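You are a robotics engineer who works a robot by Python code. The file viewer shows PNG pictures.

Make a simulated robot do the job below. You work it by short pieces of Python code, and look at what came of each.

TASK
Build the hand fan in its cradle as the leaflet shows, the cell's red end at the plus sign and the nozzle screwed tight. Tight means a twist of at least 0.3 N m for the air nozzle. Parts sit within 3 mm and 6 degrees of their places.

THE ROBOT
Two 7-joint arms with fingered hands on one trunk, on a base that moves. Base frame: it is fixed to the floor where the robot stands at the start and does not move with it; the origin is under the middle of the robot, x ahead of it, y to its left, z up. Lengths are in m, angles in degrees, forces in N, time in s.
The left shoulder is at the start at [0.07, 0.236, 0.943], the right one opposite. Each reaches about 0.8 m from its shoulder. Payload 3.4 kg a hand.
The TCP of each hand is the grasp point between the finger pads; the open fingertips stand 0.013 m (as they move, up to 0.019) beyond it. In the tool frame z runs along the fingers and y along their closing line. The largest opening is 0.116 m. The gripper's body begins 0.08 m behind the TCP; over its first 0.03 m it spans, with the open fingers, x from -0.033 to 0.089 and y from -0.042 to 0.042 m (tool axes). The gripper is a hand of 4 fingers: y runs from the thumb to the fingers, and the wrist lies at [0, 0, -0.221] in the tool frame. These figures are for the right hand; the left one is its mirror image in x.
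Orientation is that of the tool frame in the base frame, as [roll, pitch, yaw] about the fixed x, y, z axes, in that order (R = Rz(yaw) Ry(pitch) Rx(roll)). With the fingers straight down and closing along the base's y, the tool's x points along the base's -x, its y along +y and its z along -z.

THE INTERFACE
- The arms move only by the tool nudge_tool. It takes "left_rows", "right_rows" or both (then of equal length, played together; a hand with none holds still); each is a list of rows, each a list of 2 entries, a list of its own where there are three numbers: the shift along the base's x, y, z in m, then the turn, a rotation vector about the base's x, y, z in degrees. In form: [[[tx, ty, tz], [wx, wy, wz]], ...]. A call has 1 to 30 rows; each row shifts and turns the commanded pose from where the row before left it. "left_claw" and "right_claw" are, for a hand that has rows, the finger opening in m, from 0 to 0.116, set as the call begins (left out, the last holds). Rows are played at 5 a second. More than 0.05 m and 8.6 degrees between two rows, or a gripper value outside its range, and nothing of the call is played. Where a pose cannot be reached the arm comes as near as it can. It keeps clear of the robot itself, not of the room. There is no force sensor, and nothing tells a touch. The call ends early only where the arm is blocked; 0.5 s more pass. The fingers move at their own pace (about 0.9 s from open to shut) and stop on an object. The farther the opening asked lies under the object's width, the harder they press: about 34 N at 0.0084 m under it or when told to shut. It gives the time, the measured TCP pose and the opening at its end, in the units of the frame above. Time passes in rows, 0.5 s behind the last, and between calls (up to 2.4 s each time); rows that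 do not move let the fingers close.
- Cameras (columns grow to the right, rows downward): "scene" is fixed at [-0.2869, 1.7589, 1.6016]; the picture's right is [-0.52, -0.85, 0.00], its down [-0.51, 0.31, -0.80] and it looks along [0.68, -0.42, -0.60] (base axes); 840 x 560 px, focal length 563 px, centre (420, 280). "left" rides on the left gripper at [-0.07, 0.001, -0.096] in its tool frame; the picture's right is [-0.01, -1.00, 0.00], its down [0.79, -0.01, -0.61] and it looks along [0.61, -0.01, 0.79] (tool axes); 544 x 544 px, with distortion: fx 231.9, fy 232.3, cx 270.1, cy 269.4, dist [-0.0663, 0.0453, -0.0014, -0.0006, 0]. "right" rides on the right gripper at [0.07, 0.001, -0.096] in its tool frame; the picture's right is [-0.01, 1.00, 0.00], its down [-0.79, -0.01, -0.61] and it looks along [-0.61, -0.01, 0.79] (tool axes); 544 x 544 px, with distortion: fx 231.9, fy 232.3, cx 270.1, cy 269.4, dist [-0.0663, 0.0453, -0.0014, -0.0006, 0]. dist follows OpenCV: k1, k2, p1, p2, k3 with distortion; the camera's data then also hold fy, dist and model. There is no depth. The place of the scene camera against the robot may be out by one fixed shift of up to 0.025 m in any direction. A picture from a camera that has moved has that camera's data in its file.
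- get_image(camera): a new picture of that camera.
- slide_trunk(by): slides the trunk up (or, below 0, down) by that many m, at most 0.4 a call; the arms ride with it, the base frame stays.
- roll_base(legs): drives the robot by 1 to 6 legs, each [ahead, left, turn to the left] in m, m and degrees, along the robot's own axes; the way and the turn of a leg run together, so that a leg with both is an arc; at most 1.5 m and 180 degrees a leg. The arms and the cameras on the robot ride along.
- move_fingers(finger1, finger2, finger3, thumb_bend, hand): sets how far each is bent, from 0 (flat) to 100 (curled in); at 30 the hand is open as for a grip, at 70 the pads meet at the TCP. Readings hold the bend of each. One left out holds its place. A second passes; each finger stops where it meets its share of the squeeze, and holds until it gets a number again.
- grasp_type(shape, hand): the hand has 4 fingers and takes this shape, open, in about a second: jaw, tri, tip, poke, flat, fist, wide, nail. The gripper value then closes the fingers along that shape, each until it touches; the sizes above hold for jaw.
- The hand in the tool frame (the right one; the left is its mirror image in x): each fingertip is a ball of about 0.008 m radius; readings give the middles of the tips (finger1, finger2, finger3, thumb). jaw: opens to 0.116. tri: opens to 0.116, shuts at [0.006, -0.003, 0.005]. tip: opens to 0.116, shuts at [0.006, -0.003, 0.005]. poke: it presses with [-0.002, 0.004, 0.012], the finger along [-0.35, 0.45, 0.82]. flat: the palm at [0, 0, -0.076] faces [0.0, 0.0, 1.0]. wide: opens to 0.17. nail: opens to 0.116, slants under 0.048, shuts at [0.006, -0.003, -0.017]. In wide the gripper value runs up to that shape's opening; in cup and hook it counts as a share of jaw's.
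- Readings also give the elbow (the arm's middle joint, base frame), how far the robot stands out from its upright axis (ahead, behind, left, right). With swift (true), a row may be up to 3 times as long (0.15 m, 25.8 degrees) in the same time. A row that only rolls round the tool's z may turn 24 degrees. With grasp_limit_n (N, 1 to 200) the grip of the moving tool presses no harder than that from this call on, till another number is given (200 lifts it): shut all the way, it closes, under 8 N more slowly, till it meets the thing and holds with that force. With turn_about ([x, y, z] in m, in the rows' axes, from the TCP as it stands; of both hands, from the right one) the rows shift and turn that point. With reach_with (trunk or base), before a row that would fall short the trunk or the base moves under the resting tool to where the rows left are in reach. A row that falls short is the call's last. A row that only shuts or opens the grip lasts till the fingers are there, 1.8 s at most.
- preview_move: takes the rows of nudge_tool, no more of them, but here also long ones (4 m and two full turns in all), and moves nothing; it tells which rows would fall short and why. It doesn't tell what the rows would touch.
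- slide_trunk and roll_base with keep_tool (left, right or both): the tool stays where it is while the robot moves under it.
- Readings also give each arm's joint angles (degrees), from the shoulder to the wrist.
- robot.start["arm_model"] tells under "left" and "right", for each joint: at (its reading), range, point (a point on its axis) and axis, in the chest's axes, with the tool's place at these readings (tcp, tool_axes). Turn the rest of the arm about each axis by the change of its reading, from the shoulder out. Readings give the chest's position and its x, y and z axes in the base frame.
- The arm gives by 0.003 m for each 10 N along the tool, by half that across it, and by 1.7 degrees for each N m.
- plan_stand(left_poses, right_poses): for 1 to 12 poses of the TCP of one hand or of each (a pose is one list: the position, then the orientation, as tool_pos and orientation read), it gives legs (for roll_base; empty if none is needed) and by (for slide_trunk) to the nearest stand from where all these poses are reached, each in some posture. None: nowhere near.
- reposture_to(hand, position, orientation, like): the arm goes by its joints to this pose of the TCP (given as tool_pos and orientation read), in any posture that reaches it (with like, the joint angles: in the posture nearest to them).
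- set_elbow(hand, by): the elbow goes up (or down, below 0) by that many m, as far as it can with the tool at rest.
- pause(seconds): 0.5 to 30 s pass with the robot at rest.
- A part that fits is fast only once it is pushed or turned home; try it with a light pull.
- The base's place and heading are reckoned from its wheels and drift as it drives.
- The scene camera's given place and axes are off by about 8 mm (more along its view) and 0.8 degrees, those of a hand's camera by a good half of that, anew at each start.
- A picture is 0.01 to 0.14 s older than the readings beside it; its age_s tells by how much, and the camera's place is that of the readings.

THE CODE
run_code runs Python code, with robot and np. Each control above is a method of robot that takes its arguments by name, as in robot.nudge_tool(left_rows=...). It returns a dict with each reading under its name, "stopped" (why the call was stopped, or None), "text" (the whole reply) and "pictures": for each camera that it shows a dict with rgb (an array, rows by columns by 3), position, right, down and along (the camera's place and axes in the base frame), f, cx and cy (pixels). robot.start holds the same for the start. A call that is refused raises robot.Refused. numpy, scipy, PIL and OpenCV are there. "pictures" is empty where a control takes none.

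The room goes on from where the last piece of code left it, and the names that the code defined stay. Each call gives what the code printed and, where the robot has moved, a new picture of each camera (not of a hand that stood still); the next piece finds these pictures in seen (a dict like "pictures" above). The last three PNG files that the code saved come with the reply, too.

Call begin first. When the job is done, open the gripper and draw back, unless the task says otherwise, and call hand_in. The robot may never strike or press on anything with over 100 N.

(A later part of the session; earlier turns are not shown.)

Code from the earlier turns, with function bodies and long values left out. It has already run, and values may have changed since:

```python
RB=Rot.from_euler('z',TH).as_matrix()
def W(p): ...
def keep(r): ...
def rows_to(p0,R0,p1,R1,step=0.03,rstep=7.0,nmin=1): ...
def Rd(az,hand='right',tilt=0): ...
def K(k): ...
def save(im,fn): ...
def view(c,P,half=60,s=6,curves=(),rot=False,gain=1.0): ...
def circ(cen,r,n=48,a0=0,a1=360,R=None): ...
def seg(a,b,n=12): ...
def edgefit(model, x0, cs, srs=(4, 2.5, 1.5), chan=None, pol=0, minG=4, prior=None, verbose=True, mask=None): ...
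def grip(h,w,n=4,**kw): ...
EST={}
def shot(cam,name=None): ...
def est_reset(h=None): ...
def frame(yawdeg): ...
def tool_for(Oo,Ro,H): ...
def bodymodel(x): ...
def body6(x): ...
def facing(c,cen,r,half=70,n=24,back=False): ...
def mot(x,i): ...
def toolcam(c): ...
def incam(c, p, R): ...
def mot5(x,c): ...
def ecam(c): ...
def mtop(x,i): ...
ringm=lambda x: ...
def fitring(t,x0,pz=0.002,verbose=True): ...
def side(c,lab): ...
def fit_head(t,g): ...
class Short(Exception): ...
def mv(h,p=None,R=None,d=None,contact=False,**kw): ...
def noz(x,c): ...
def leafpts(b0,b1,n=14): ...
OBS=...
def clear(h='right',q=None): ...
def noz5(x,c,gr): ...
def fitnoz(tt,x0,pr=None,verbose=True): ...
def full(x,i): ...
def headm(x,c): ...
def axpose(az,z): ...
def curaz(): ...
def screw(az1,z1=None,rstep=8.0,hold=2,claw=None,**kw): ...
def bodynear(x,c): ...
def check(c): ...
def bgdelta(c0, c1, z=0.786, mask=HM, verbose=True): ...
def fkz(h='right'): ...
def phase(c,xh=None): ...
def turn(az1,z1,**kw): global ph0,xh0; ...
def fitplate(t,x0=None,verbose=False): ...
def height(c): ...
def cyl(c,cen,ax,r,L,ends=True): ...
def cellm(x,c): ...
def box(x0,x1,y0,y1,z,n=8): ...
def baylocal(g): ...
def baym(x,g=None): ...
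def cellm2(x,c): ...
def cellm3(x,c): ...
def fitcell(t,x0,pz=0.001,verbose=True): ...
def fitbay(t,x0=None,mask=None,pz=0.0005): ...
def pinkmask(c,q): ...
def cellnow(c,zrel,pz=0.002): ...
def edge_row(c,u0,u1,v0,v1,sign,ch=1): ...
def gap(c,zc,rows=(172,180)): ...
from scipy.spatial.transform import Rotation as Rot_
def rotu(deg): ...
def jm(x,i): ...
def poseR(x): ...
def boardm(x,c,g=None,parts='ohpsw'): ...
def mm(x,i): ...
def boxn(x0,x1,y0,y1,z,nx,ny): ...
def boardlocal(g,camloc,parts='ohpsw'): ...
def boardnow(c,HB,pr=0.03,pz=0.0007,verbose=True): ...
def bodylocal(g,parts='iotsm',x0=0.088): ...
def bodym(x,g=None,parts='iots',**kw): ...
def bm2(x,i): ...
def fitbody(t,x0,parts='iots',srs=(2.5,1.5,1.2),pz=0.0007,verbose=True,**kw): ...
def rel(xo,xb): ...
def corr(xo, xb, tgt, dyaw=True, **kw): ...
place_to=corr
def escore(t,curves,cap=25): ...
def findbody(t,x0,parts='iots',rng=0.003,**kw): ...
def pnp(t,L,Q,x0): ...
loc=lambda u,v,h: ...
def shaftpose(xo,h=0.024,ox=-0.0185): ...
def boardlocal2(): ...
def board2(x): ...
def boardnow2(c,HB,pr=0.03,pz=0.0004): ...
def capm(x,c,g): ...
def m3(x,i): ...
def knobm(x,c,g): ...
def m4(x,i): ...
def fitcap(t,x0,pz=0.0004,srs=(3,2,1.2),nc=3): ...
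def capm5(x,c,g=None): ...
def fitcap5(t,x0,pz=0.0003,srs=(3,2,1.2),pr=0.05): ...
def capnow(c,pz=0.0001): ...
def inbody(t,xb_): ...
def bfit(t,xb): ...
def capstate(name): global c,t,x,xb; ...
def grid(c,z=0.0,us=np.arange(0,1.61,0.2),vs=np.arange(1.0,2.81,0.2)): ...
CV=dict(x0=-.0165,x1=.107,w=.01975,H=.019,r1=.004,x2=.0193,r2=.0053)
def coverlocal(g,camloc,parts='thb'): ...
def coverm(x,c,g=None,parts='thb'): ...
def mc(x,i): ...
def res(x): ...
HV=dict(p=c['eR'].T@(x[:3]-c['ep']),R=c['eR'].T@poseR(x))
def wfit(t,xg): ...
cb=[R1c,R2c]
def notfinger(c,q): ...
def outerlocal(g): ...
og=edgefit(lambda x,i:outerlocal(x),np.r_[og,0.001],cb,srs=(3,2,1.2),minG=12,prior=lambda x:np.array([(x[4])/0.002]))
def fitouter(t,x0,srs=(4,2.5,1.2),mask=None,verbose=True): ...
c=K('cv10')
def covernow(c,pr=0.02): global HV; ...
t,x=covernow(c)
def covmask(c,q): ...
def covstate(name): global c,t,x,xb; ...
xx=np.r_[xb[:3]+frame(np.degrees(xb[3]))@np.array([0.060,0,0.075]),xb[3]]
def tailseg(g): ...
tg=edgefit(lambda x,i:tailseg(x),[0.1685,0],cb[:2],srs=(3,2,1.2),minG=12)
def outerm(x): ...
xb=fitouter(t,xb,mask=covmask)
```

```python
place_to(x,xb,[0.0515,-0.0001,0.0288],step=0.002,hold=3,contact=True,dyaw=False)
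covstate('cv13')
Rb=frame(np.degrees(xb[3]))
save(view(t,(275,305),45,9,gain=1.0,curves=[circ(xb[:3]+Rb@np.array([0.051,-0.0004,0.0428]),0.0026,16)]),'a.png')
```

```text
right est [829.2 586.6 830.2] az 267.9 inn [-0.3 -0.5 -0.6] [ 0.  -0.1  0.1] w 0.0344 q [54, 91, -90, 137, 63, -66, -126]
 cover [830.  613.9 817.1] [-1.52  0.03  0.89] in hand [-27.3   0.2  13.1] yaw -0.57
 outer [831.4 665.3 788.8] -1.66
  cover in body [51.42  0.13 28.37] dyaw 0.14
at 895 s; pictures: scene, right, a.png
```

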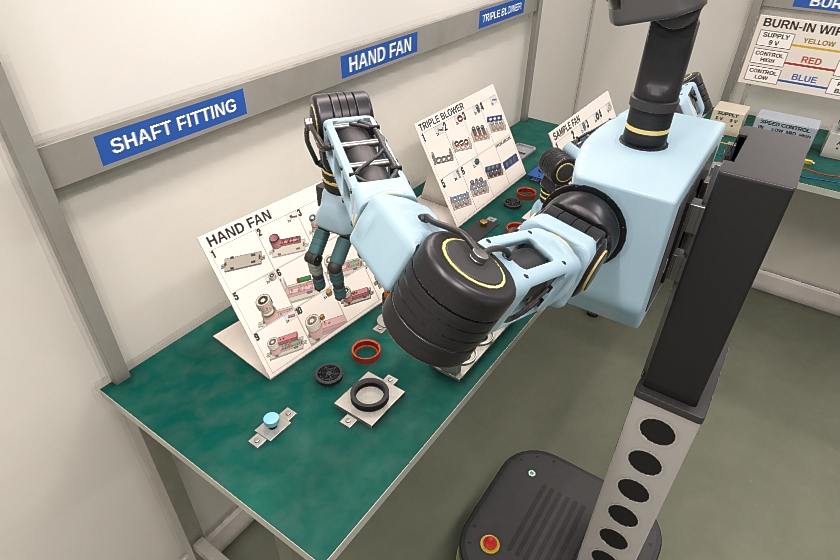

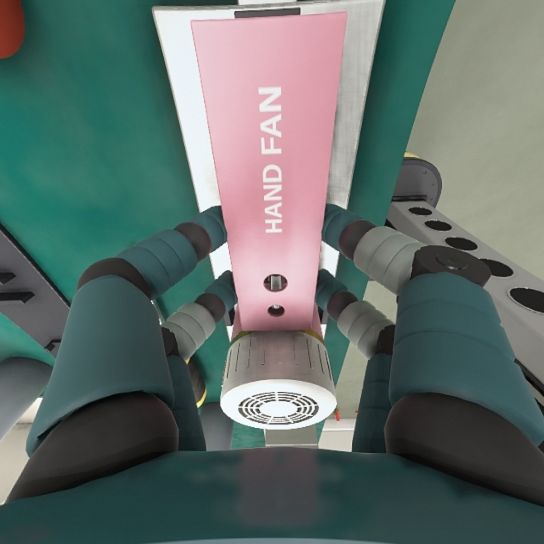

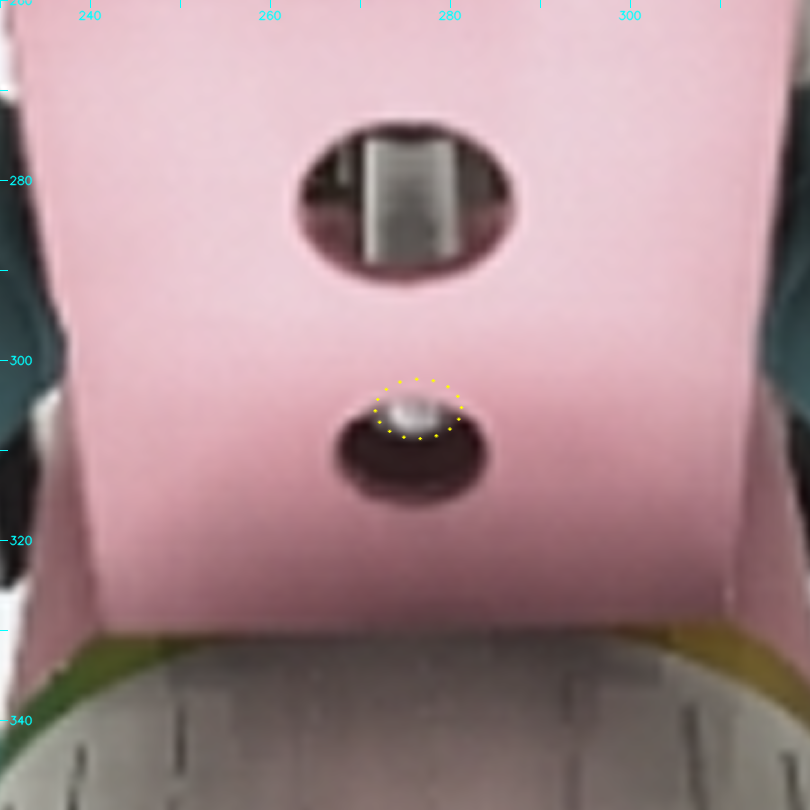

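```python
mv('right',d=[-0.0001,0,-0.006],step=0.0015,hold=2,contact=True)
p,dy=covstate('cv14');print(c['tips'])
Rb=frame(np.degrees(xb[3]))
save(view(t,(275,305),45,9,gain=1.0,curves=[circ(xb[:3]+Rb@np.array([0.051,-0.0004,0.0428]),0.0026,16),circ(xb[:3]+Rb@np.array([0.0703,-0.0003,0.0367]),0.0042,16)]),'a.png')
```

```text
right est [829.1 586.6 824.2] az 267.9 inn [ 0.1 -0.1 -0.4] [ 0.  -0.1  0.1] w 0.0336 q [54, 91, -90, 136, 62, -65, -126]
 cover [829.9 613.9 811.5] [-1.6   0.16  1.15] in hand [-27.3   0.1  12.7] yaw -0.48
 outer [830.9 665.  788.8] -1.66
  cover in body [51.13  0.53 22.74] dyaw 0.05
[[ 0.0189  0.0225  0.0025]
 [-0.0186  0.023   0.0045]
 [-0.0196 -0.022   0.0037]
 [ 0.0192 -0.023   0.0029]]
at 897 s; pictures: scene, right, a.png
```

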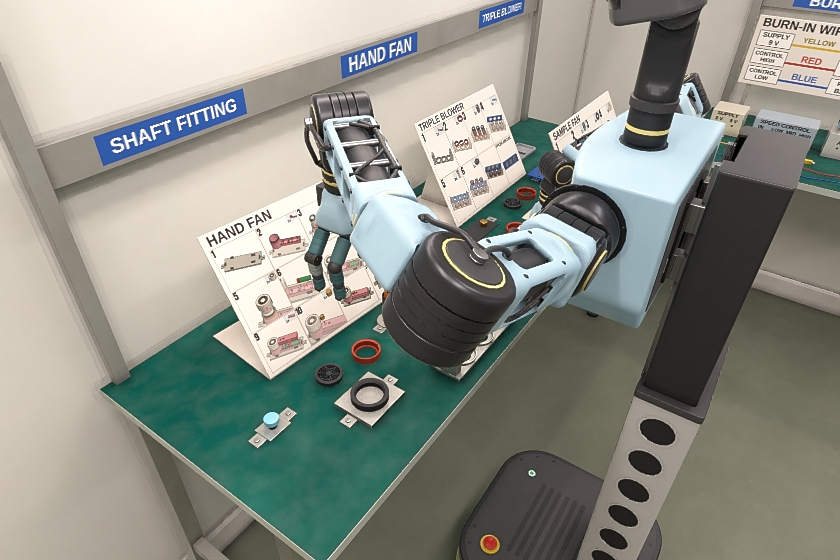

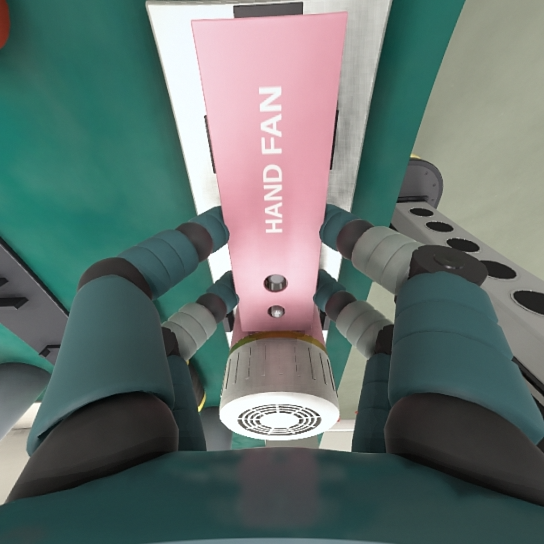

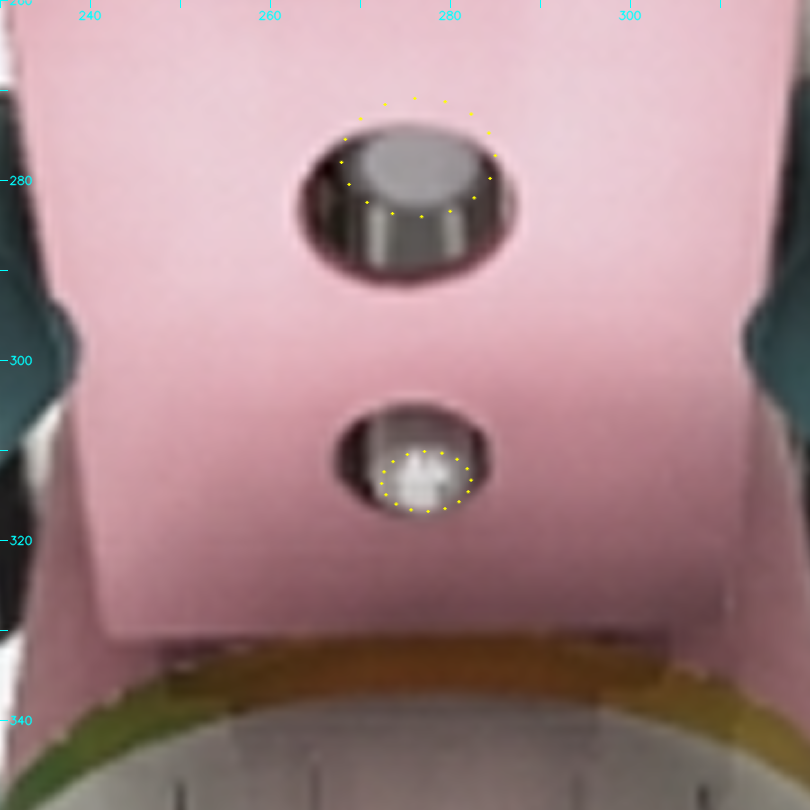

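```python
mv('right',d=Rb@np.array([0.0001,-0.0004,-0.0042]),step=0.0014,hold=2,contact=True)
p,dy=covstate('cv15');print(c['tips'])
Rb=frame(np.degrees(xb[3]))
save(view(t,(275,305),45,9,gain=1.0,curves=[circ(xb[:3]+Rb@np.array([0.051,-0.0004,0.0428]),0.0026,16),circ(xb[:3]+Rb@np.array([0.0703,-0.0003,0.0367]),0.0042,16)]),'a.png')
```

```text
right est [828.7 586.5 820. ] az 267.9 inn [-0.5 -1.4 -0.3] [ 0.  -0.1  0.2] w 0.0336 q [53, 90, -90, 136, 61, -65, -126]
 cover [829.5 613.8 807.3] [-1.54  0.25  1.13] in hand [-27.3   0.2  12.7] yaw -0.54
 outer [831.  665.4 787.6] -1.65
  cover in body [51.66 -0.04 19.66] dyaw 0.11
[[ 0.0189  0.0225  0.0025]
 [-0.0186  0.023   0.0045]
 [-0.0196 -0.022   0.0037]
 [ 0.0192 -0.023   0.0029]]
at 898 s; pictures: scene, right, a.png
```

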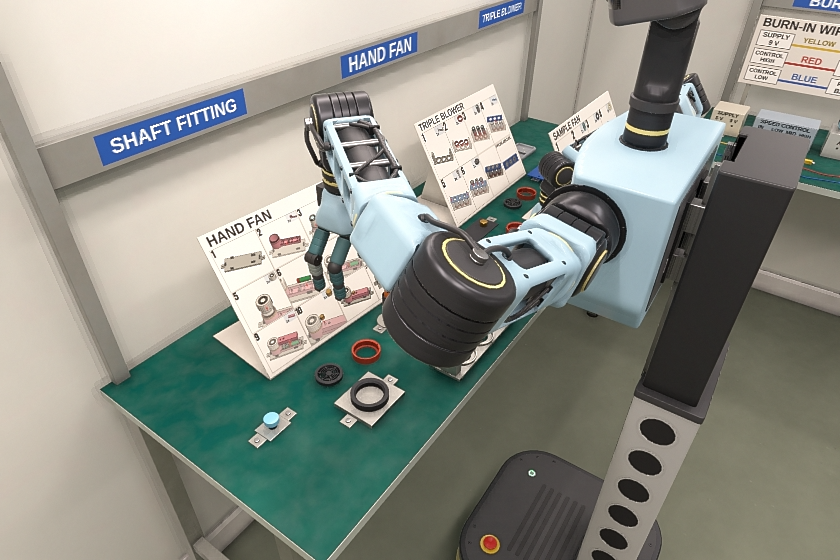

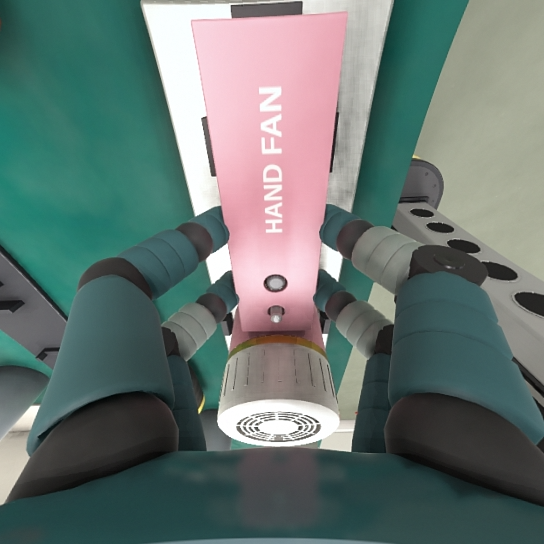

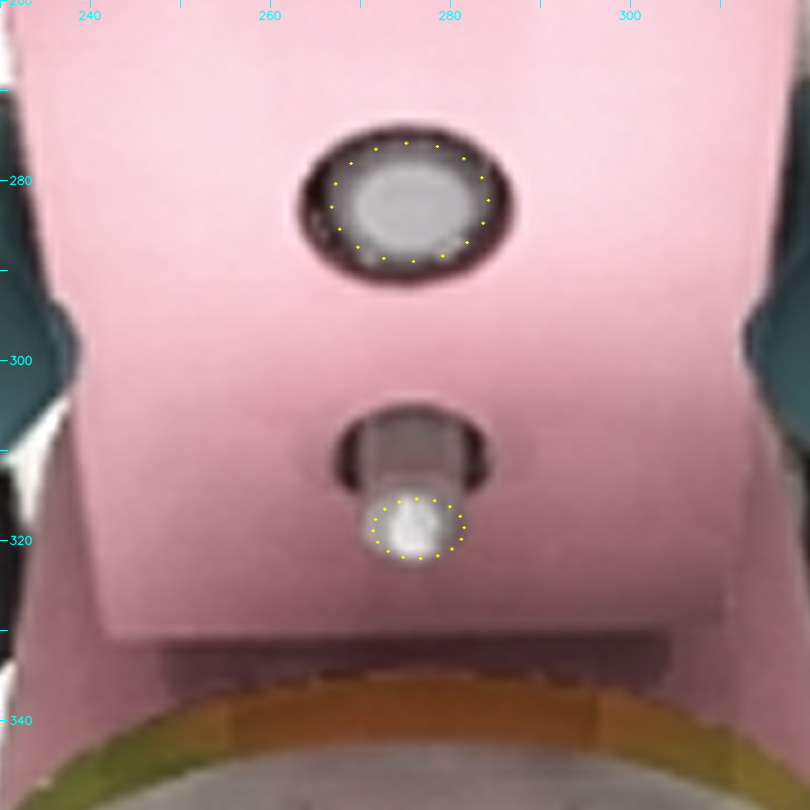

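```python
zb0=xb[2]
for k in range(3):
    mv('right',d=Rb@np.array([-0.0002 if k==0 else 0,0,-0.0021]),step=0.0011,hold=2,contact=True)
    p,dy=covstate('cv16');print('   lag %.1f'%((0.7882-xb[2])*1000),c['tips'][:,1:].round(4).tolist())
    if 0.7882-xb[2]>0.002 or abs(np.degrees(x[5])-1.1)>0.8 or abs(np.degrees(x[4]))>1.5: break
Rb=frame(np.degrees(xb[3]))
save(view(t,(275,305),45,9,gain=1.0,curves=[circ(xb[:3]+Rb@np.array([0.051,-0.0004,0.0428]),0.0026,16),circ(xb[:3]+Rb@np.array([0.0703,-0.0003,0.0367]),0.0042,16)]),'a.png')
```

```text
right est [828.7 586.7 817.9] az 267.9 inn [-0.2 -1.3  0.3] [ 0.  -0.1  0.1] w 0.0336 q [53, 90, -90, 136, 61, -65, -126]
 cover [829.4 614.  805.2] [-1.52  0.28  1.13] in hand [-27.3   0.3  12.7] yaw -0.57
 outer [830.8 665.3 787.1] -1.65
  cover in body [51.32  0.1  18.11] dyaw 0.13
   lag 1.1 [[0.0225, 0.0025], [0.023, 0.0045], [-0.022, 0.0037], [-0.023, 0.0029]]
right est [828.7 586.7 815.8] az 267.9 inn [ 0.2 -1.2  0.1] [-0.1 -0.1  0.2] w 0.0335 q [53, 90, -91, 136, 61, -65, -126]
 cover [829.4 614.  803.2] [-1.5   0.34  0.95] in hand [-27.3   0.3  12.7] yaw -0.59
 outer [830.9 665.3 787.3] -1.78
  cover in body [51.36  0.09 15.88] dyaw 0.28
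   lag 0.9 [[0.0207, 0.0027], [0.0218, 0.0034], [-0.0222, 0.0033], [-0.0232, 0.0028]]
right est [828.7 586.7 813.7] az 267.9 inn [ 0.4 -1.4  1.7] [-0.1 -0.   0.2] w 0.0336 q [53, 90, -91, 135, 61, -65, -126]
 cover [829.5 613.9 801.4] [-1.57  0.01  0.94] in hand [-27.2   0.2  12.3] yaw -0.51
 outer [830.8 665.6 785.6] -1.78
  cover in body [51.73  0.31 15.85] dyaw 0.21
   lag 2.6 [[0.0207, 0.0027], [0.0218, 0.0034], [-0.0222, 0.0033], [-0.0232, 0.0028]]
at 901 s; pictures: scene, right, a.png
```

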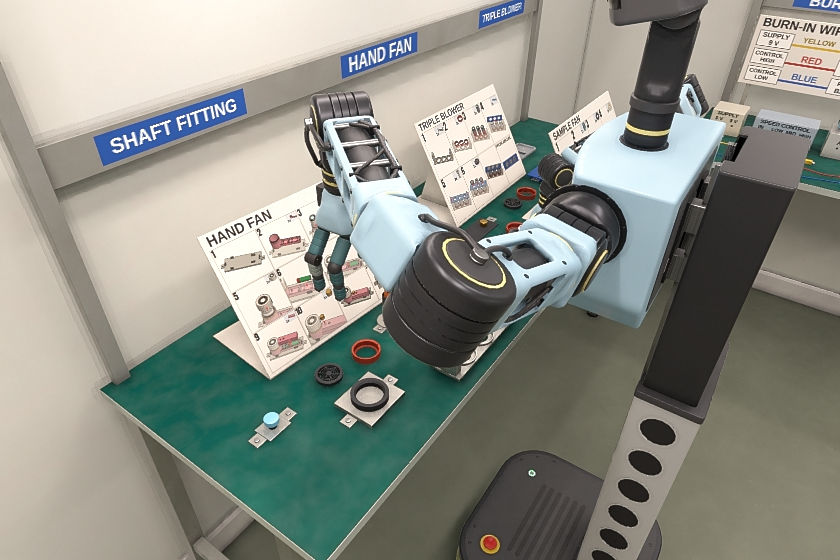

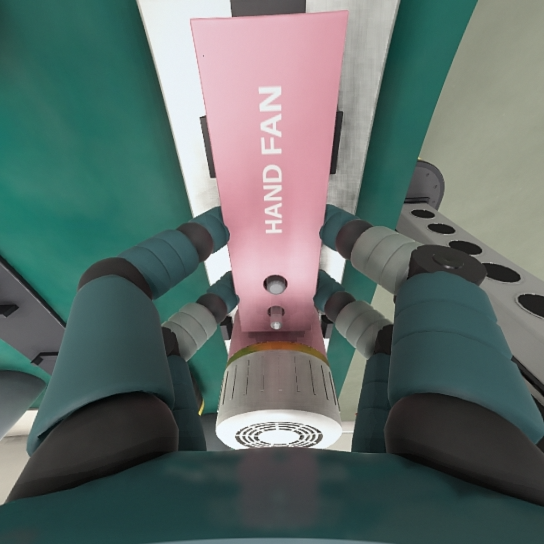

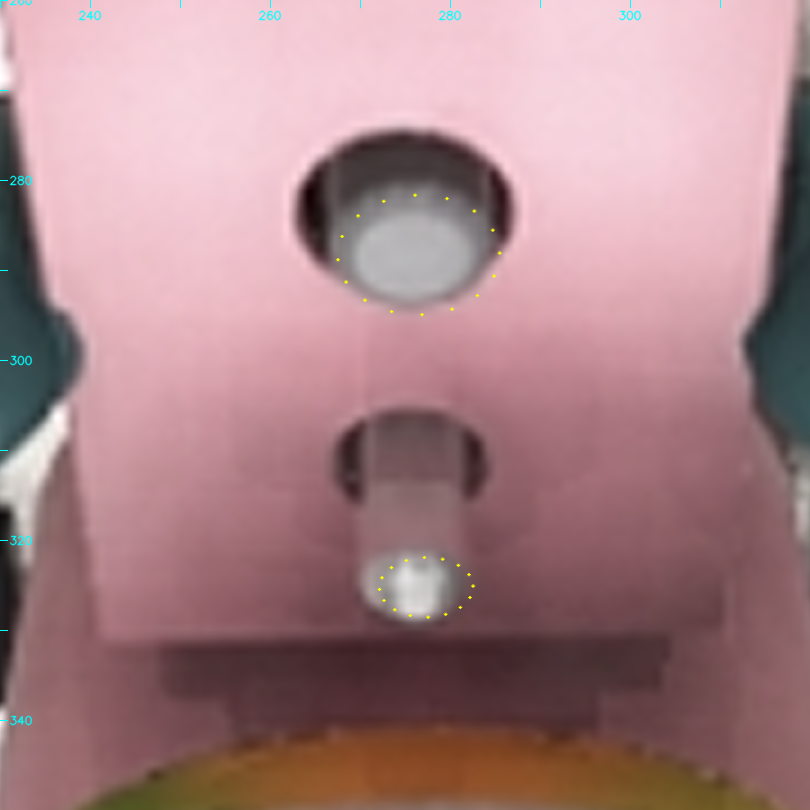

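```python
for k in range(2):
    mv('right',d=[0,0,-0.002],step=0.001,hold=2,contact=True)
    xb=xb-[0,0,0.001,0]
    p,dy=covstate('cv17');print('   lag %.1f'%((0.7882-xb[2])*1000),c['tips'][:,1:].round(4).tolist())
Rb=frame(np.degrees(xb[3]))
save(view(t,(275,305),45,9,gain=1.0,curves=[circ(xb[:3]+Rb@np.array([0.051,-0.0004,0.0428]),0.0026,16),circ(xb[:3]+Rb@np.array([0.0703,-0.0003,0.0367]),0.0042,16)]),'a.png')
```

```text
right est [828.7 586.7 811.7] az 267.9 inn [ 0.7 -0.5  3. ] [-0.1 -0.1  0.2] w 0.0336 q [53, 90, -91, 135, 61, -65, -126]
 cover [829.5 613.8 799.6] [-1.53  0.12  0.91] in hand [-27.1   0.2  12.1] yaw -0.56
 outer [830.9 665.7 783.8] -1.82
  cover in body [51.85  0.29 15.84] dyaw 0.29
   lag 4.4 [[0.0207, 0.0027], [0.0218, 0.0034], [-0.0222, 0.0033], [-0.0232, 0.0028]]
right est [828.7 586.7 809.7] az 267.9 inn [ 0.5 -0.5  4.7] [-0.2 -0.2 -0. ] w 0.0336 q [53, 90, -91, 135, 60, -64, -125]
 cover [829.7 613.8 797.9] [-1.45 -0.07  0.88] in hand [-27.1  -0.   11.8] yaw -0.63
 outer [831.1 665.6 782.1] -1.83
  cover in body [51.82  0.26 15.83] dyaw 0.38
   lag 6.1 [[0.0207, 0.0027], [0.0222, 0.0026], [-0.0222, 0.0033], [-0.0234, 0.0033]]
at 903 s; pictures: scene, a.png
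```

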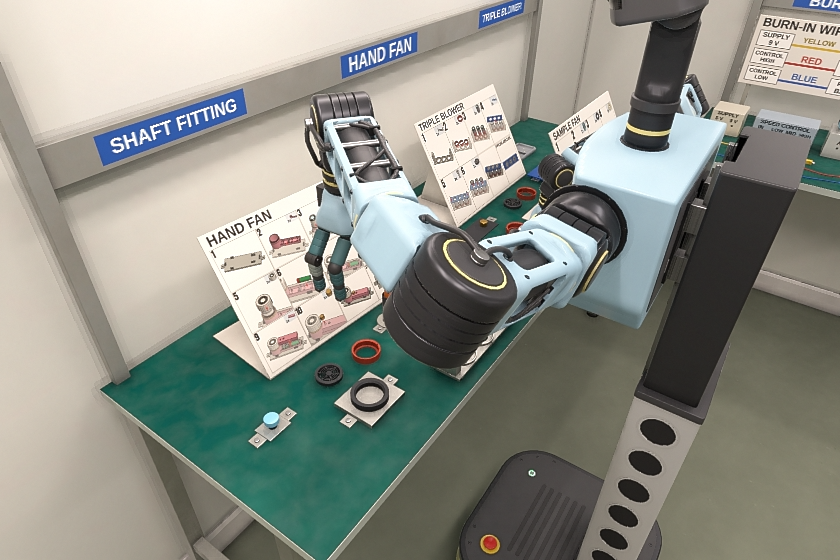

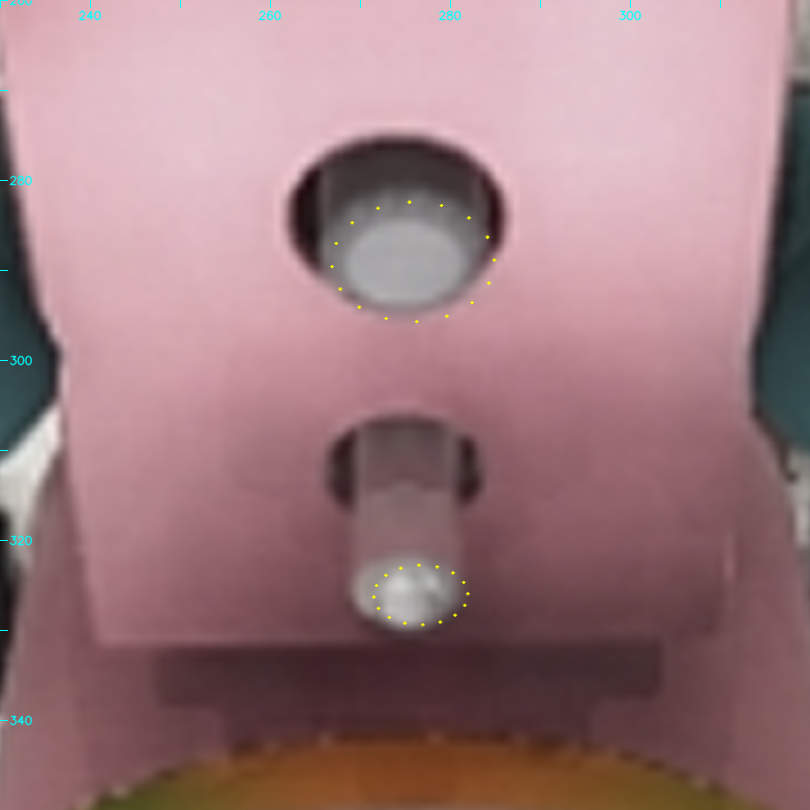

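```python
mv('right',d=[0,0,0.0052],step=0.002,contact=True)
r=grip('right',0.066,6);print(r['right_fingertips'])
est_reset('right')
mv('right',d=[0,-0.005,0.02],step=0.008,hold=3)
c=shot('right','cv18');t=ecam(c)
save(view(t,(272,230),(150,230),2),'a.png')
mv('right',np.array([0.84,0.565,0.885]),Rd(268))
mv('right',np.array([0.855,0.565,0.885]),Rd(180),claw=0.116)
e=EST['right'];R1=Rd(180,tilt=30);p1=np.array([0.875,0.56,0.845])
print(robot.preview_move(right_rows=rows_to(W(e['p']),RB@e['R'],W(p1),RB@R1,0.03,5))['text'])
```

```text
right est [828.7 586.7 814.9] az 267.9 inn [ 0.7 -0.6  0.2] [-0.1 -0.1  0.1] w 0.0332 q [53, 90, -90, 135, 61, -65, -126]
[[0.0189, 0.0414, 0.0038], [-0.0188, 0.0404, 0.0044], [-0.0188, -0.0405, 0.0046], [0.0188, -0.0402, 0.0051]]
right est [830.3 581.3 833.7] az 267.9 inn [0.8 0.1 0.9] [ 0. -0. -0.] w 0.0665 q [54, 93, -88, 137, 64, -66, -128]
right est [839.9 564.4 885.1] az 268.0 inn [-0.4 -1.7  0.2] [-0.  -0.2 -0.1] w 0.0665 q [63, 99, -85, 139, 75, -72, -135]
right est [854.6 565.4 885. ] az 180.1 inn [-1.   0.9  0.1] [0.2 0.3 0.1] w 0.1153 q [61, 96, -82, 137, 77, -74, -47]
every row is in reach
right fingertips at the last pose, as now bent (base frame): [[0.547, 0.912, 0.832], [0.577, 0.925, 0.852], [0.629, 0.804, 0.851], [0.599, 0.791, 0.833]]
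at 911 s; pictures: scene, right, a.png
```

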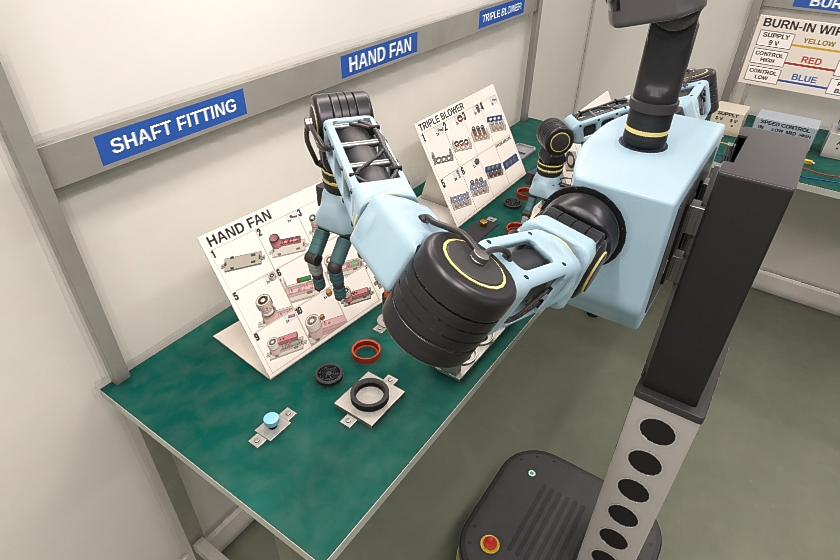

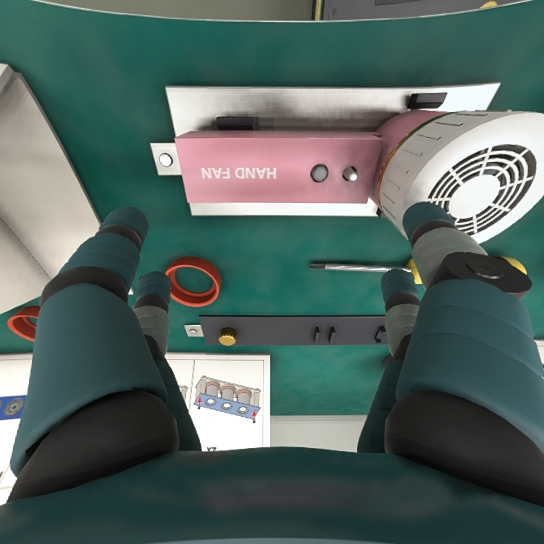

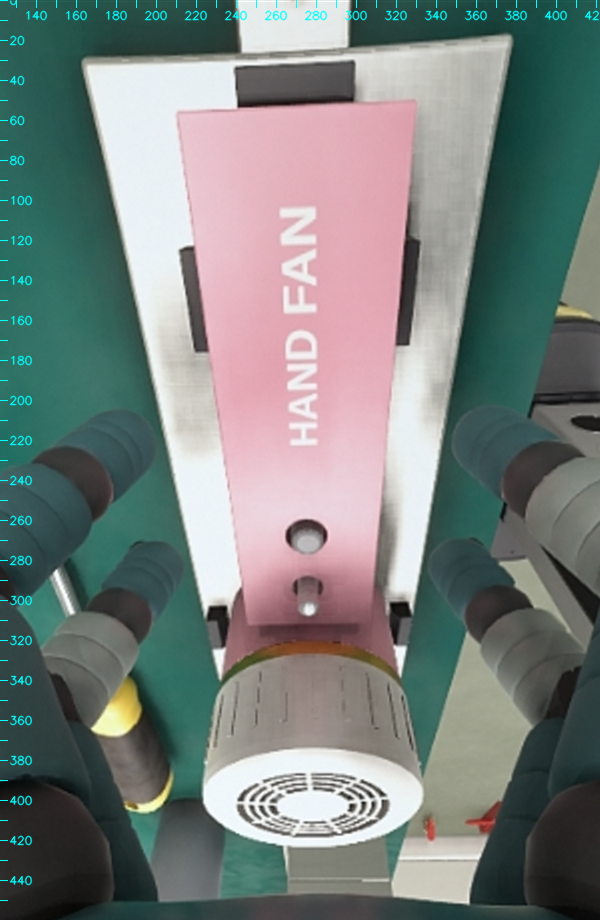

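```python
mv('right',np.array([0.88,0.565,0.895]),Rd(180),claw=0.08)
mv('right',np.array([0.89,0.565,0.895]),Rd(90))
mv('right',np.array([0.89,0.565,0.895]),Rd(0));clear()
e=EST['right'];R1=Rd(0,tilt=45);p1=np.array([0.865,0.56,0.87])
print(robot.preview_move(right_rows=rows_to(W(e['p']),RB@e['R'],W(p1),RB@R1,0.03,5))['text'])
```

```text
right est [879.9 564.8 894.9] az 180.0 inn [-0.3 -0.8 -0.4] [-0.1  0.2  0. ] w 0.0848 q [62, 92, -79, 132, 79, -77, -48]
right est [890.2 564.7 895.9] az 90.1 inn [ 0.4 -0.7  2. ] [ 0.  -0.1  0.1] w 0.0796 q [59, 90, -75, 130, 79, -78, 42]
right est [889.7 564.9 894. ] az 359.9 inn [-0.7 -0.3 -2. ] [ 0.2  0.3 -0.1] w 0.0796 q [56, 90, -72, 130, 79, -78, 132]
  clear: upper 265(SF), fore 122(SF), hand 104(SF), cam 129(SF) elbow [0.649 0.388 1.186]
every row is in reach
right fingertips at the last pose, as now bent (base frame): [[0.606, 0.813, 0.854], [0.581, 0.802, 0.88], [0.543, 0.891, 0.88], [0.568, 0.901, 0.853]]
at 918 s; pictures: scene, right
```

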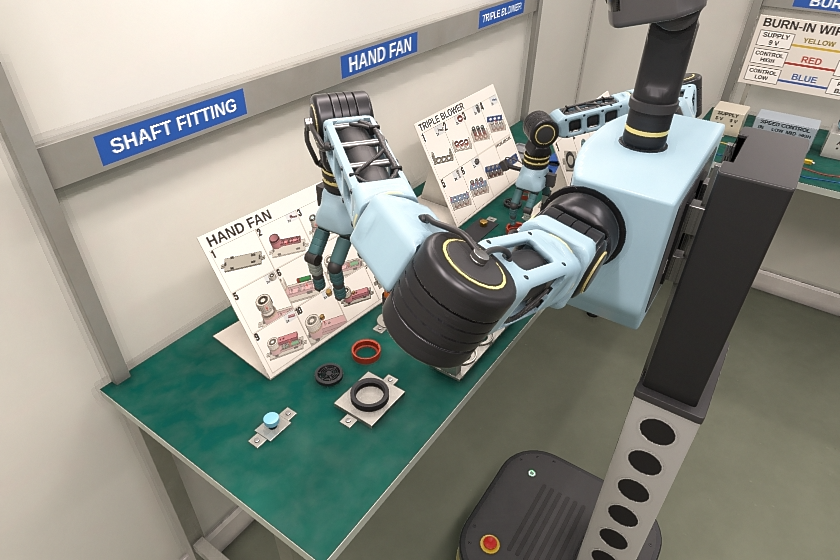

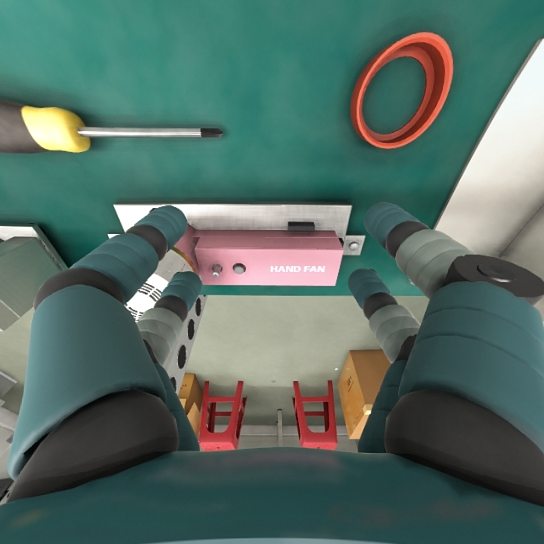

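```python
for k in OBS: OBS[k]=OBS[k]+[-0.0155,0.001,0]
mv('right',np.array([0.875,0.565,0.885]),Rd(0,tilt=22));clear()
mv('right',np.array([0.862,0.565,0.862]),Rd(0,tilt=40),hold=3);clear()
c=shot('right','cv19');t=ecam(c)
Rb=frame(np.degrees(xb[3]));xb=np.array([0.831,0.6654,0.788,np.radians(-1.66)])
save(view(t,xb[:3]+Rb@np.array([0.095,0.02,0.017]),(130,60),5),'a.png')
```

```text
right est [874.4 564.7 885.2] az 360.0 inn [-1.7 -0.8  0.7] [ 0.2  0.2 -0.2] w 0.0796 q [56, 76, -72, 113, 90, -97, 127]
  clear: upper 188(SF), fore 78(SF), hand 102(SF), cam 147(SF) elbow [0.703 0.403 1.151]
right est [862.1 565.  862.4] az 0.1 inn [0.5 0.1 1.3] [ 0.1 -0.1  0.1] w 0.0796 q [55, 64, -75, 97, 95, -109, 124]
  clear: upper 137(SF), fore 51(SF), hand 109(SF), cam 124(TB) elbow [0.743 0.428 1.118]
at 920 s; pictures: scene, right, a.png
```

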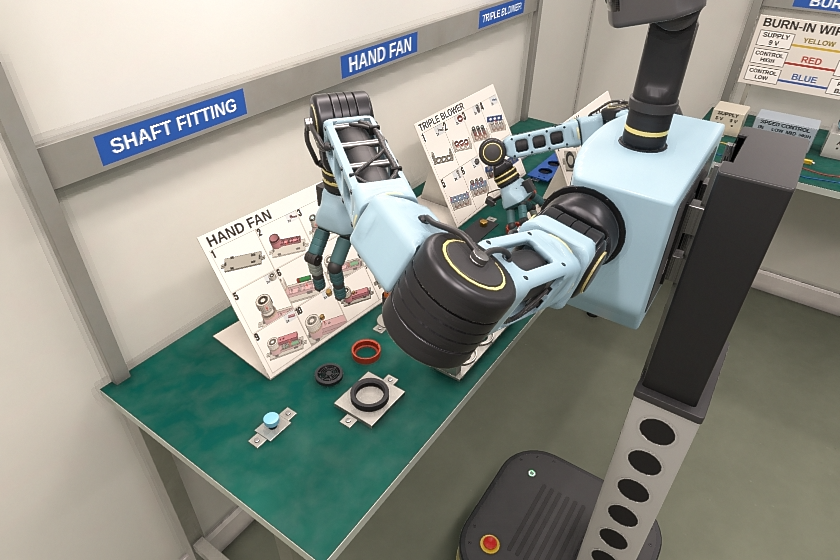

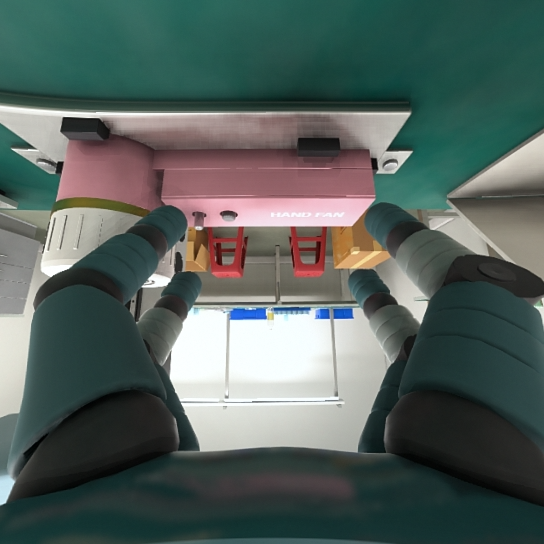

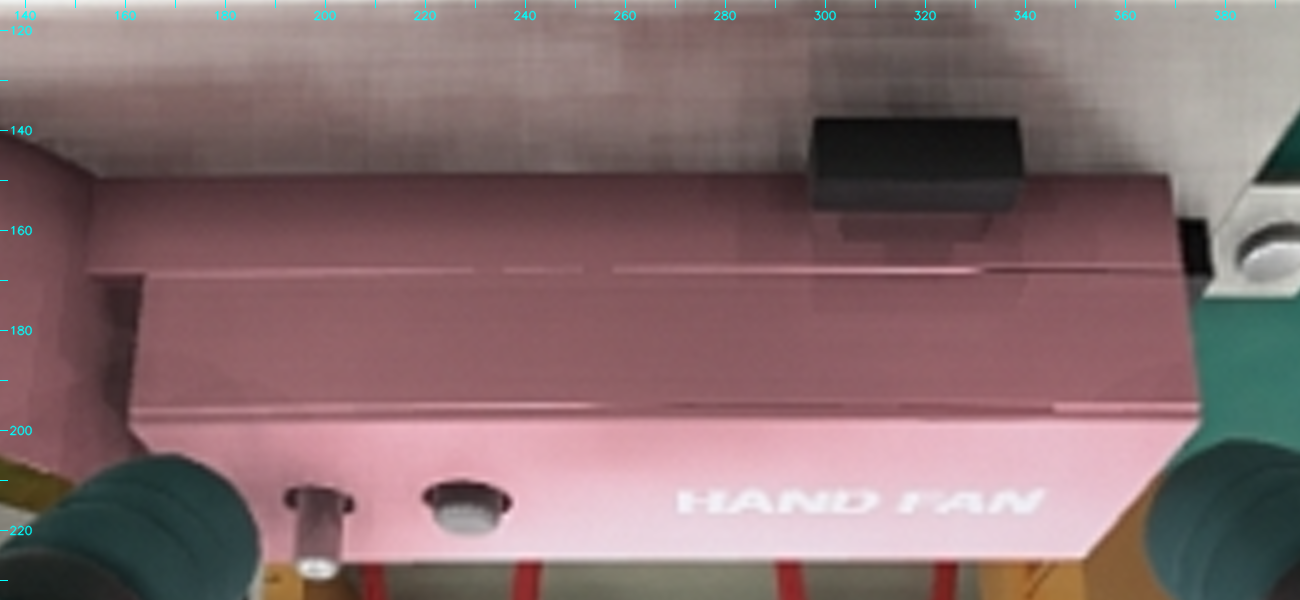

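```python
mv('right',np.array([0.89,0.575,0.90]),Rd(0,tilt=15))
mv('right',np.array([0.90,0.575,0.90]),Rd(0))
mv('right',np.array([0.90,0.575,0.90]),Rd(130))
mv('right',np.array([0.92,0.575,0.90]),Rd(260),claw=0.04,grasp_limit_n=8);clear()
r=robot.set_elbow(hand='right',by=0.05);keep(r);est_reset('right');clear()
mv('right',np.array([1.00,0.55,0.87]),Rd(262));clear()
r=robot.set_elbow(hand='right',by=0.05);keep(r);est_reset('right');clear()
mv('right',np.array([1.039,0.528,0.85]),Rd(262),hold=3);clear()
c=shot('right','kn1');t=ecam(c)
KG=[0.0131,0.0102,0.0105];xk0=np.array([1.038,0.507,0.784])
save(view(t,xk0+[0,0,0.008],50,8,curves=knobm(xk0,t,KG)),'a.png')
```

```text
right est [889.8 574.7 900.1] az 0.1 inn [-0.8 -1.1  0.5] [-0.3 -0.   0.3] w 0.0796 q [57, 77, -69, 118, 88, -95, 130]
right est [900.3 574.8 900. ] az 0.1 inn [ 1.2 -1.   0.1] [-0.1  0.1  0.2] w 0.0796 q [54, 86, -68, 129, 79, -80, 133]
right est [900.1 574.7 900.4] az 130.0 inn [ 0.2 -0.5  0.8] [ 0.3 -0.  -0. ] w 0.0796 q [51, 86, -65, 129, 79, -80, 3]
right est [920.3 574.1 901. ] az 260.1 inn [ 0.6 -1.5  1.7] [0.1 0.3 0.1] w 0.0394 q [52, 82, -65, 124, 79, -82, -128]
  clear: upper 219(SF), fore 109(SF), hand 111(SF), cam 60(SF) elbow [0.678 0.393 1.169]
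  clear: upper 232(SF), fore 114(SF), hand 112(SF), cam 60(SF) elbow [0.691 0.395 1.217]
right est [999.  550.7 869.9] az 261.9 inn [-1.9  1.4 -0.1] [ 0.1 -0.2 -0.1] w 0.0394 q [103, 68, -124, 103, 90, -68, -138]
  clear: upper 182(SF), fore 72(SF), hand 101(SF), cam 75(SF) elbow [0.746 0.416 1.205]
  clear: upper 200(SF), fore 82(SF), hand 101(SF), cam 75(SF) elbow [0.759 0.429 1.243]
right est [1039.2  527.8  850.2] az 262.0 inn [ 0.3 -0.5  0.4] [-0.  -0.  -0.1] w 0.0394 q [107, 58, -134, 89, 100, -61, -147]
  clear: upper 164(SF), fore 61(SF), hand 74(TB), cam 104(SF) elbow [0.782 0.44  1.215]
at 936 s; pictures: scene, right, a.png
```

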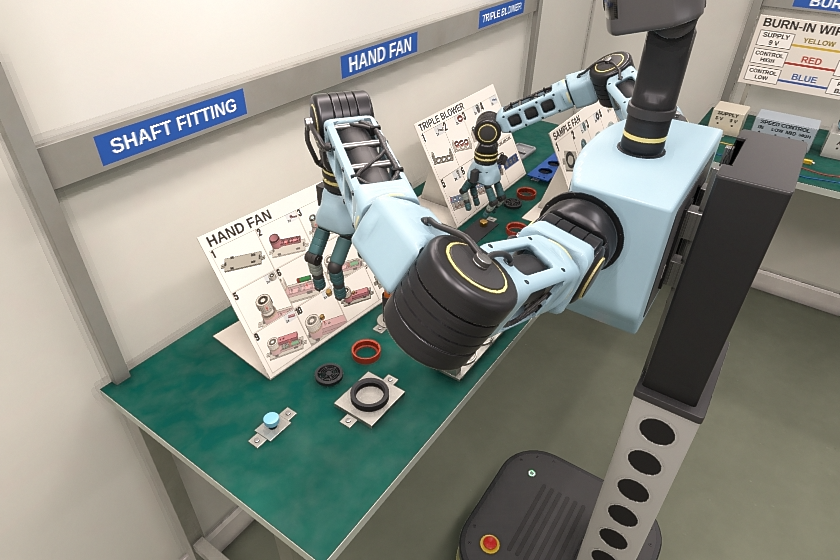

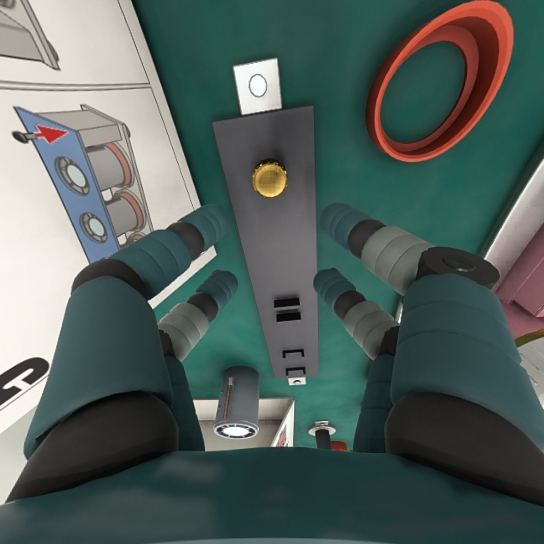

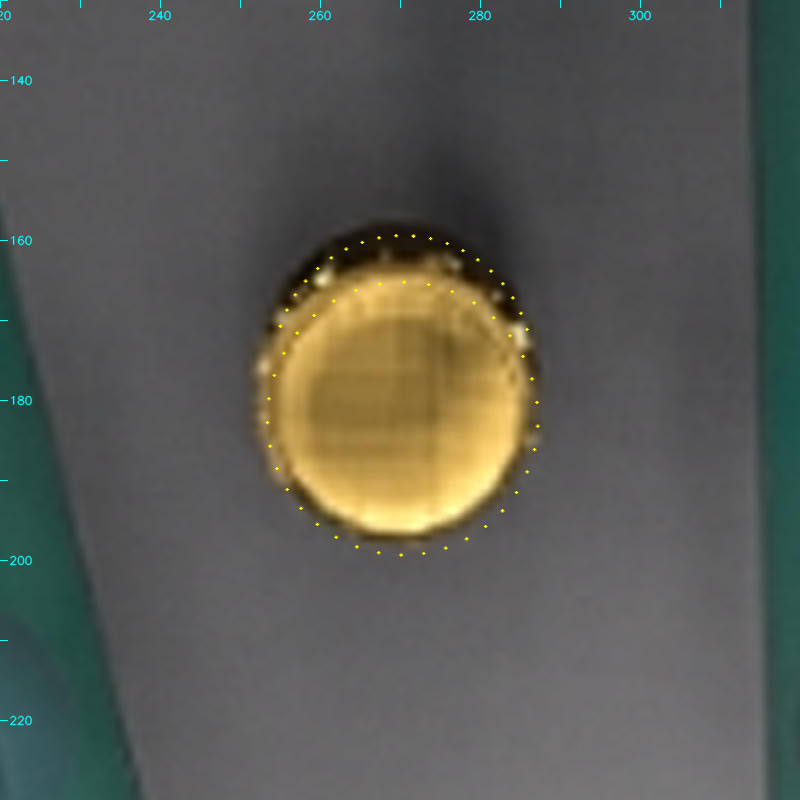

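```python
def fitknob(t,x0,pz=0.0001,srs=(3,2,1.2),verbose=True):
    return edgefit(lambda x,i:knobm(x,t,KG),x0,[t],srs=srs,minG=8,prior=lambda x:np.array([(x[2]-x0[2])/pz]),verbose=verbose)
xk=fitknob(t,xk0+[0.0003,-0.0012,0]);Rk=Rd(262)
pg=xk+[0,0,0.0146]-Rk@np.array([0.019,0,0])
mv('right',pg+[0,0,0.022],Rk,step=0.01,claw=0.033);clear()
mv('right',pg,Rk,step=0.007,hold=3);clear()
c=shot('right','kn2');t=ecam(c);print(c['tips'])
xk=fitknob(t,xk,srs=(5,3,2,1.2));ci=c['eR'].T@(xk-c['ep']);print('knob in tool',ci*1000)
save(view(t,(275,220),50,8,curves=knobm(xk,t,KG)),'a.png')
```

```text
fit [1.0386 0.5059 0.784 ] n 41 mad 0.26
right est [1041.6  524.7  820. ] az 262.0 inn [ 1.1  0.2 -1.8] [ 0.   0.1 -0.1] w 0.0316 q [97, 57, -128, 84, 98, -58, -149]
  clear: upper 147(SF), fore 45(SF), hand 56(TB), cam 100(TB) elbow [0.79  0.445 1.197]
right est [1041.6  524.3  798.6] az 262.0 inn [ 1.5 -1.4  0. ] [-0.1 -0.1 -0.1] w 0.0319 q [94, 56, -127, 82, 97, -57, -149]
  clear: upper 134(SF), fore 36(SF), hand 45(TB), cam 88(TB) elbow [0.794 0.447 1.183]
[[ 0.0199  0.0242  0.0052]
 [-0.018   0.0247  0.0045]
 [-0.0191 -0.0239  0.0048]
 [ 0.0192 -0.024   0.0044]]
fit [1.0373 0.5056 0.784 ] n 30 mad 0.43
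knob in tool [19.1331  1.7369 14.6075]
at 938 s; pictures: scene, right, a.png
```

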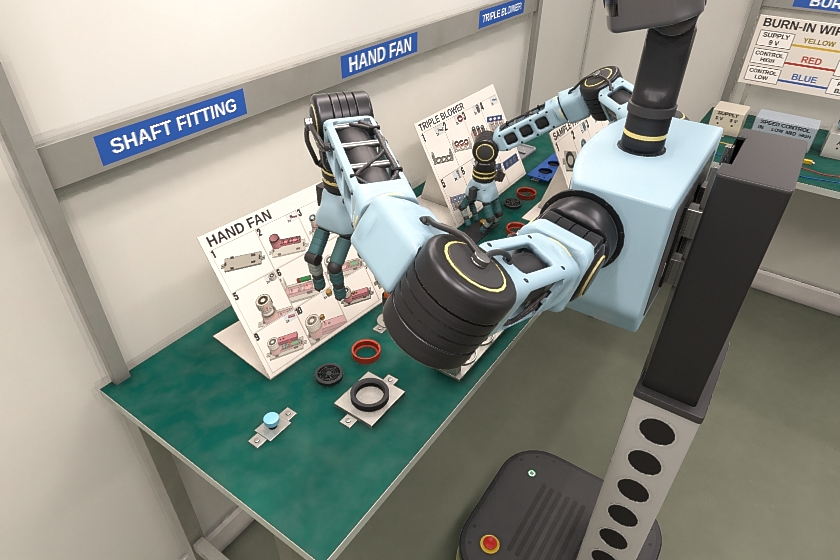

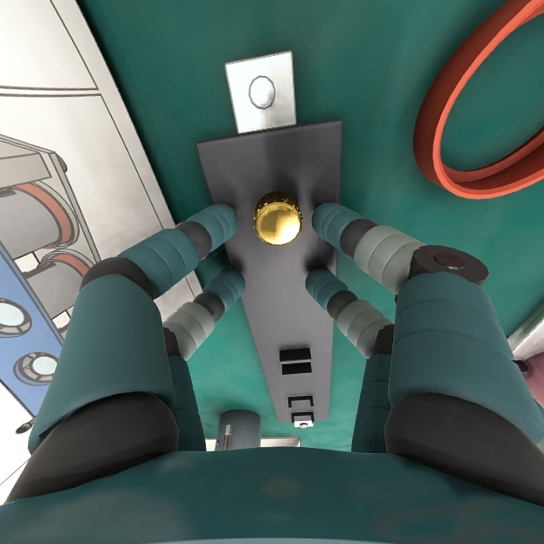

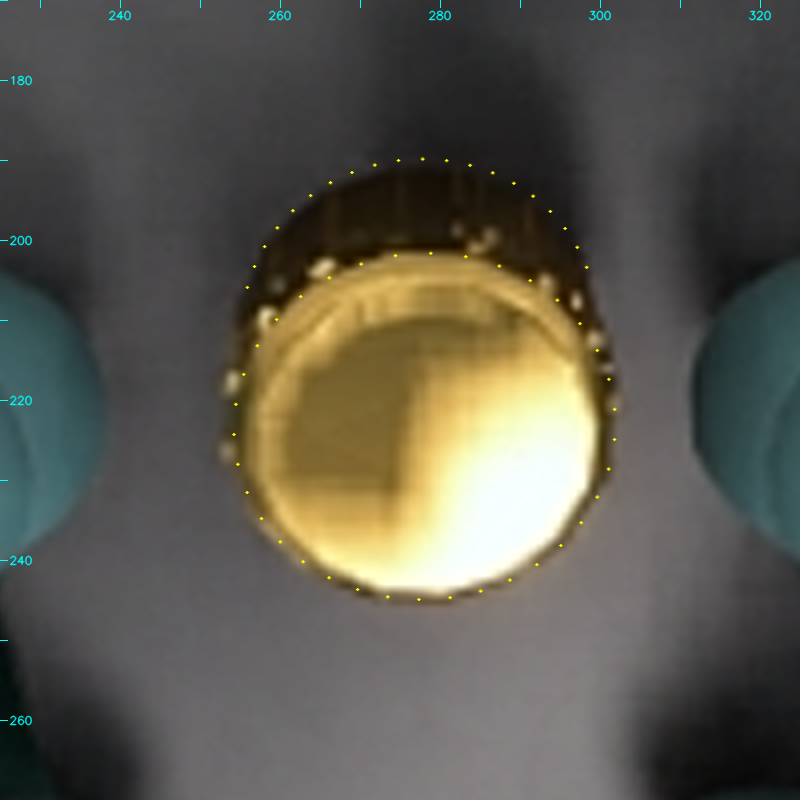

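```python
KG=[0.0128,0.0100,0.0102]
e=EST['right'];mv('right',d=e['R']@np.array([0.0001,0.0013,0.0007]),claw=0.027,hold=3,contact=True)
c=shot('right','kn3');t=ecam(c);print(c['tips'])
xk=fitknob(t,xk);ci=c['eR'].T@(xk-c['ep']);print('knob in tool',ci*1000)
if abs(ci[0]-0.019)<0.001 and abs(ci[1])<0.0012:
    r=grip('right',0.006,6,grasp_limit_n=10)
    print(r['right_bend'],r['right_fingertips'])
    c=shot('right','kn4');t=ecam(c)
    xk=fitknob(t,xk);ci=c['eR'].T@(xk-c['ep']);print('knob in tool',ci*1000)
save(view(t,(275,220),50,8,curves=knobm(xk,t,KG)),'a.png')
```

```text
right est [1040.3  524.4  797.9] az 262.0 inn [ 0.1 -1.2  1.4] [-0.1 -0.1 -0.1] w 0.0271 q [94, 56, -127, 82, 97, -57, -148]
[[ 0.0186  0.0208  0.0045]
 [-0.0198  0.0208  0.0049]
 [-0.0192 -0.0207  0.0035]
 [ 0.0193 -0.0218  0.0045]]
fit [1.0376 0.5054 0.784 ] n 38 mad 0.28
knob in tool [19.1489  0.1085 13.9164]
[65.0, 72.0, 72.0, 64.0] [[0.0193, 0.0153, 0.0044], [-0.0185, 0.0063, 0.001], [-0.019, -0.0059, 0.001], [0.02, -0.0166, 0.0042]]
fit [1.0379 0.5057 0.784 ] n 35 mad 0.27
knob in tool [18.8791 -0.1682 13.9203]
at 941 s; pictures: scene, right, a.png
```

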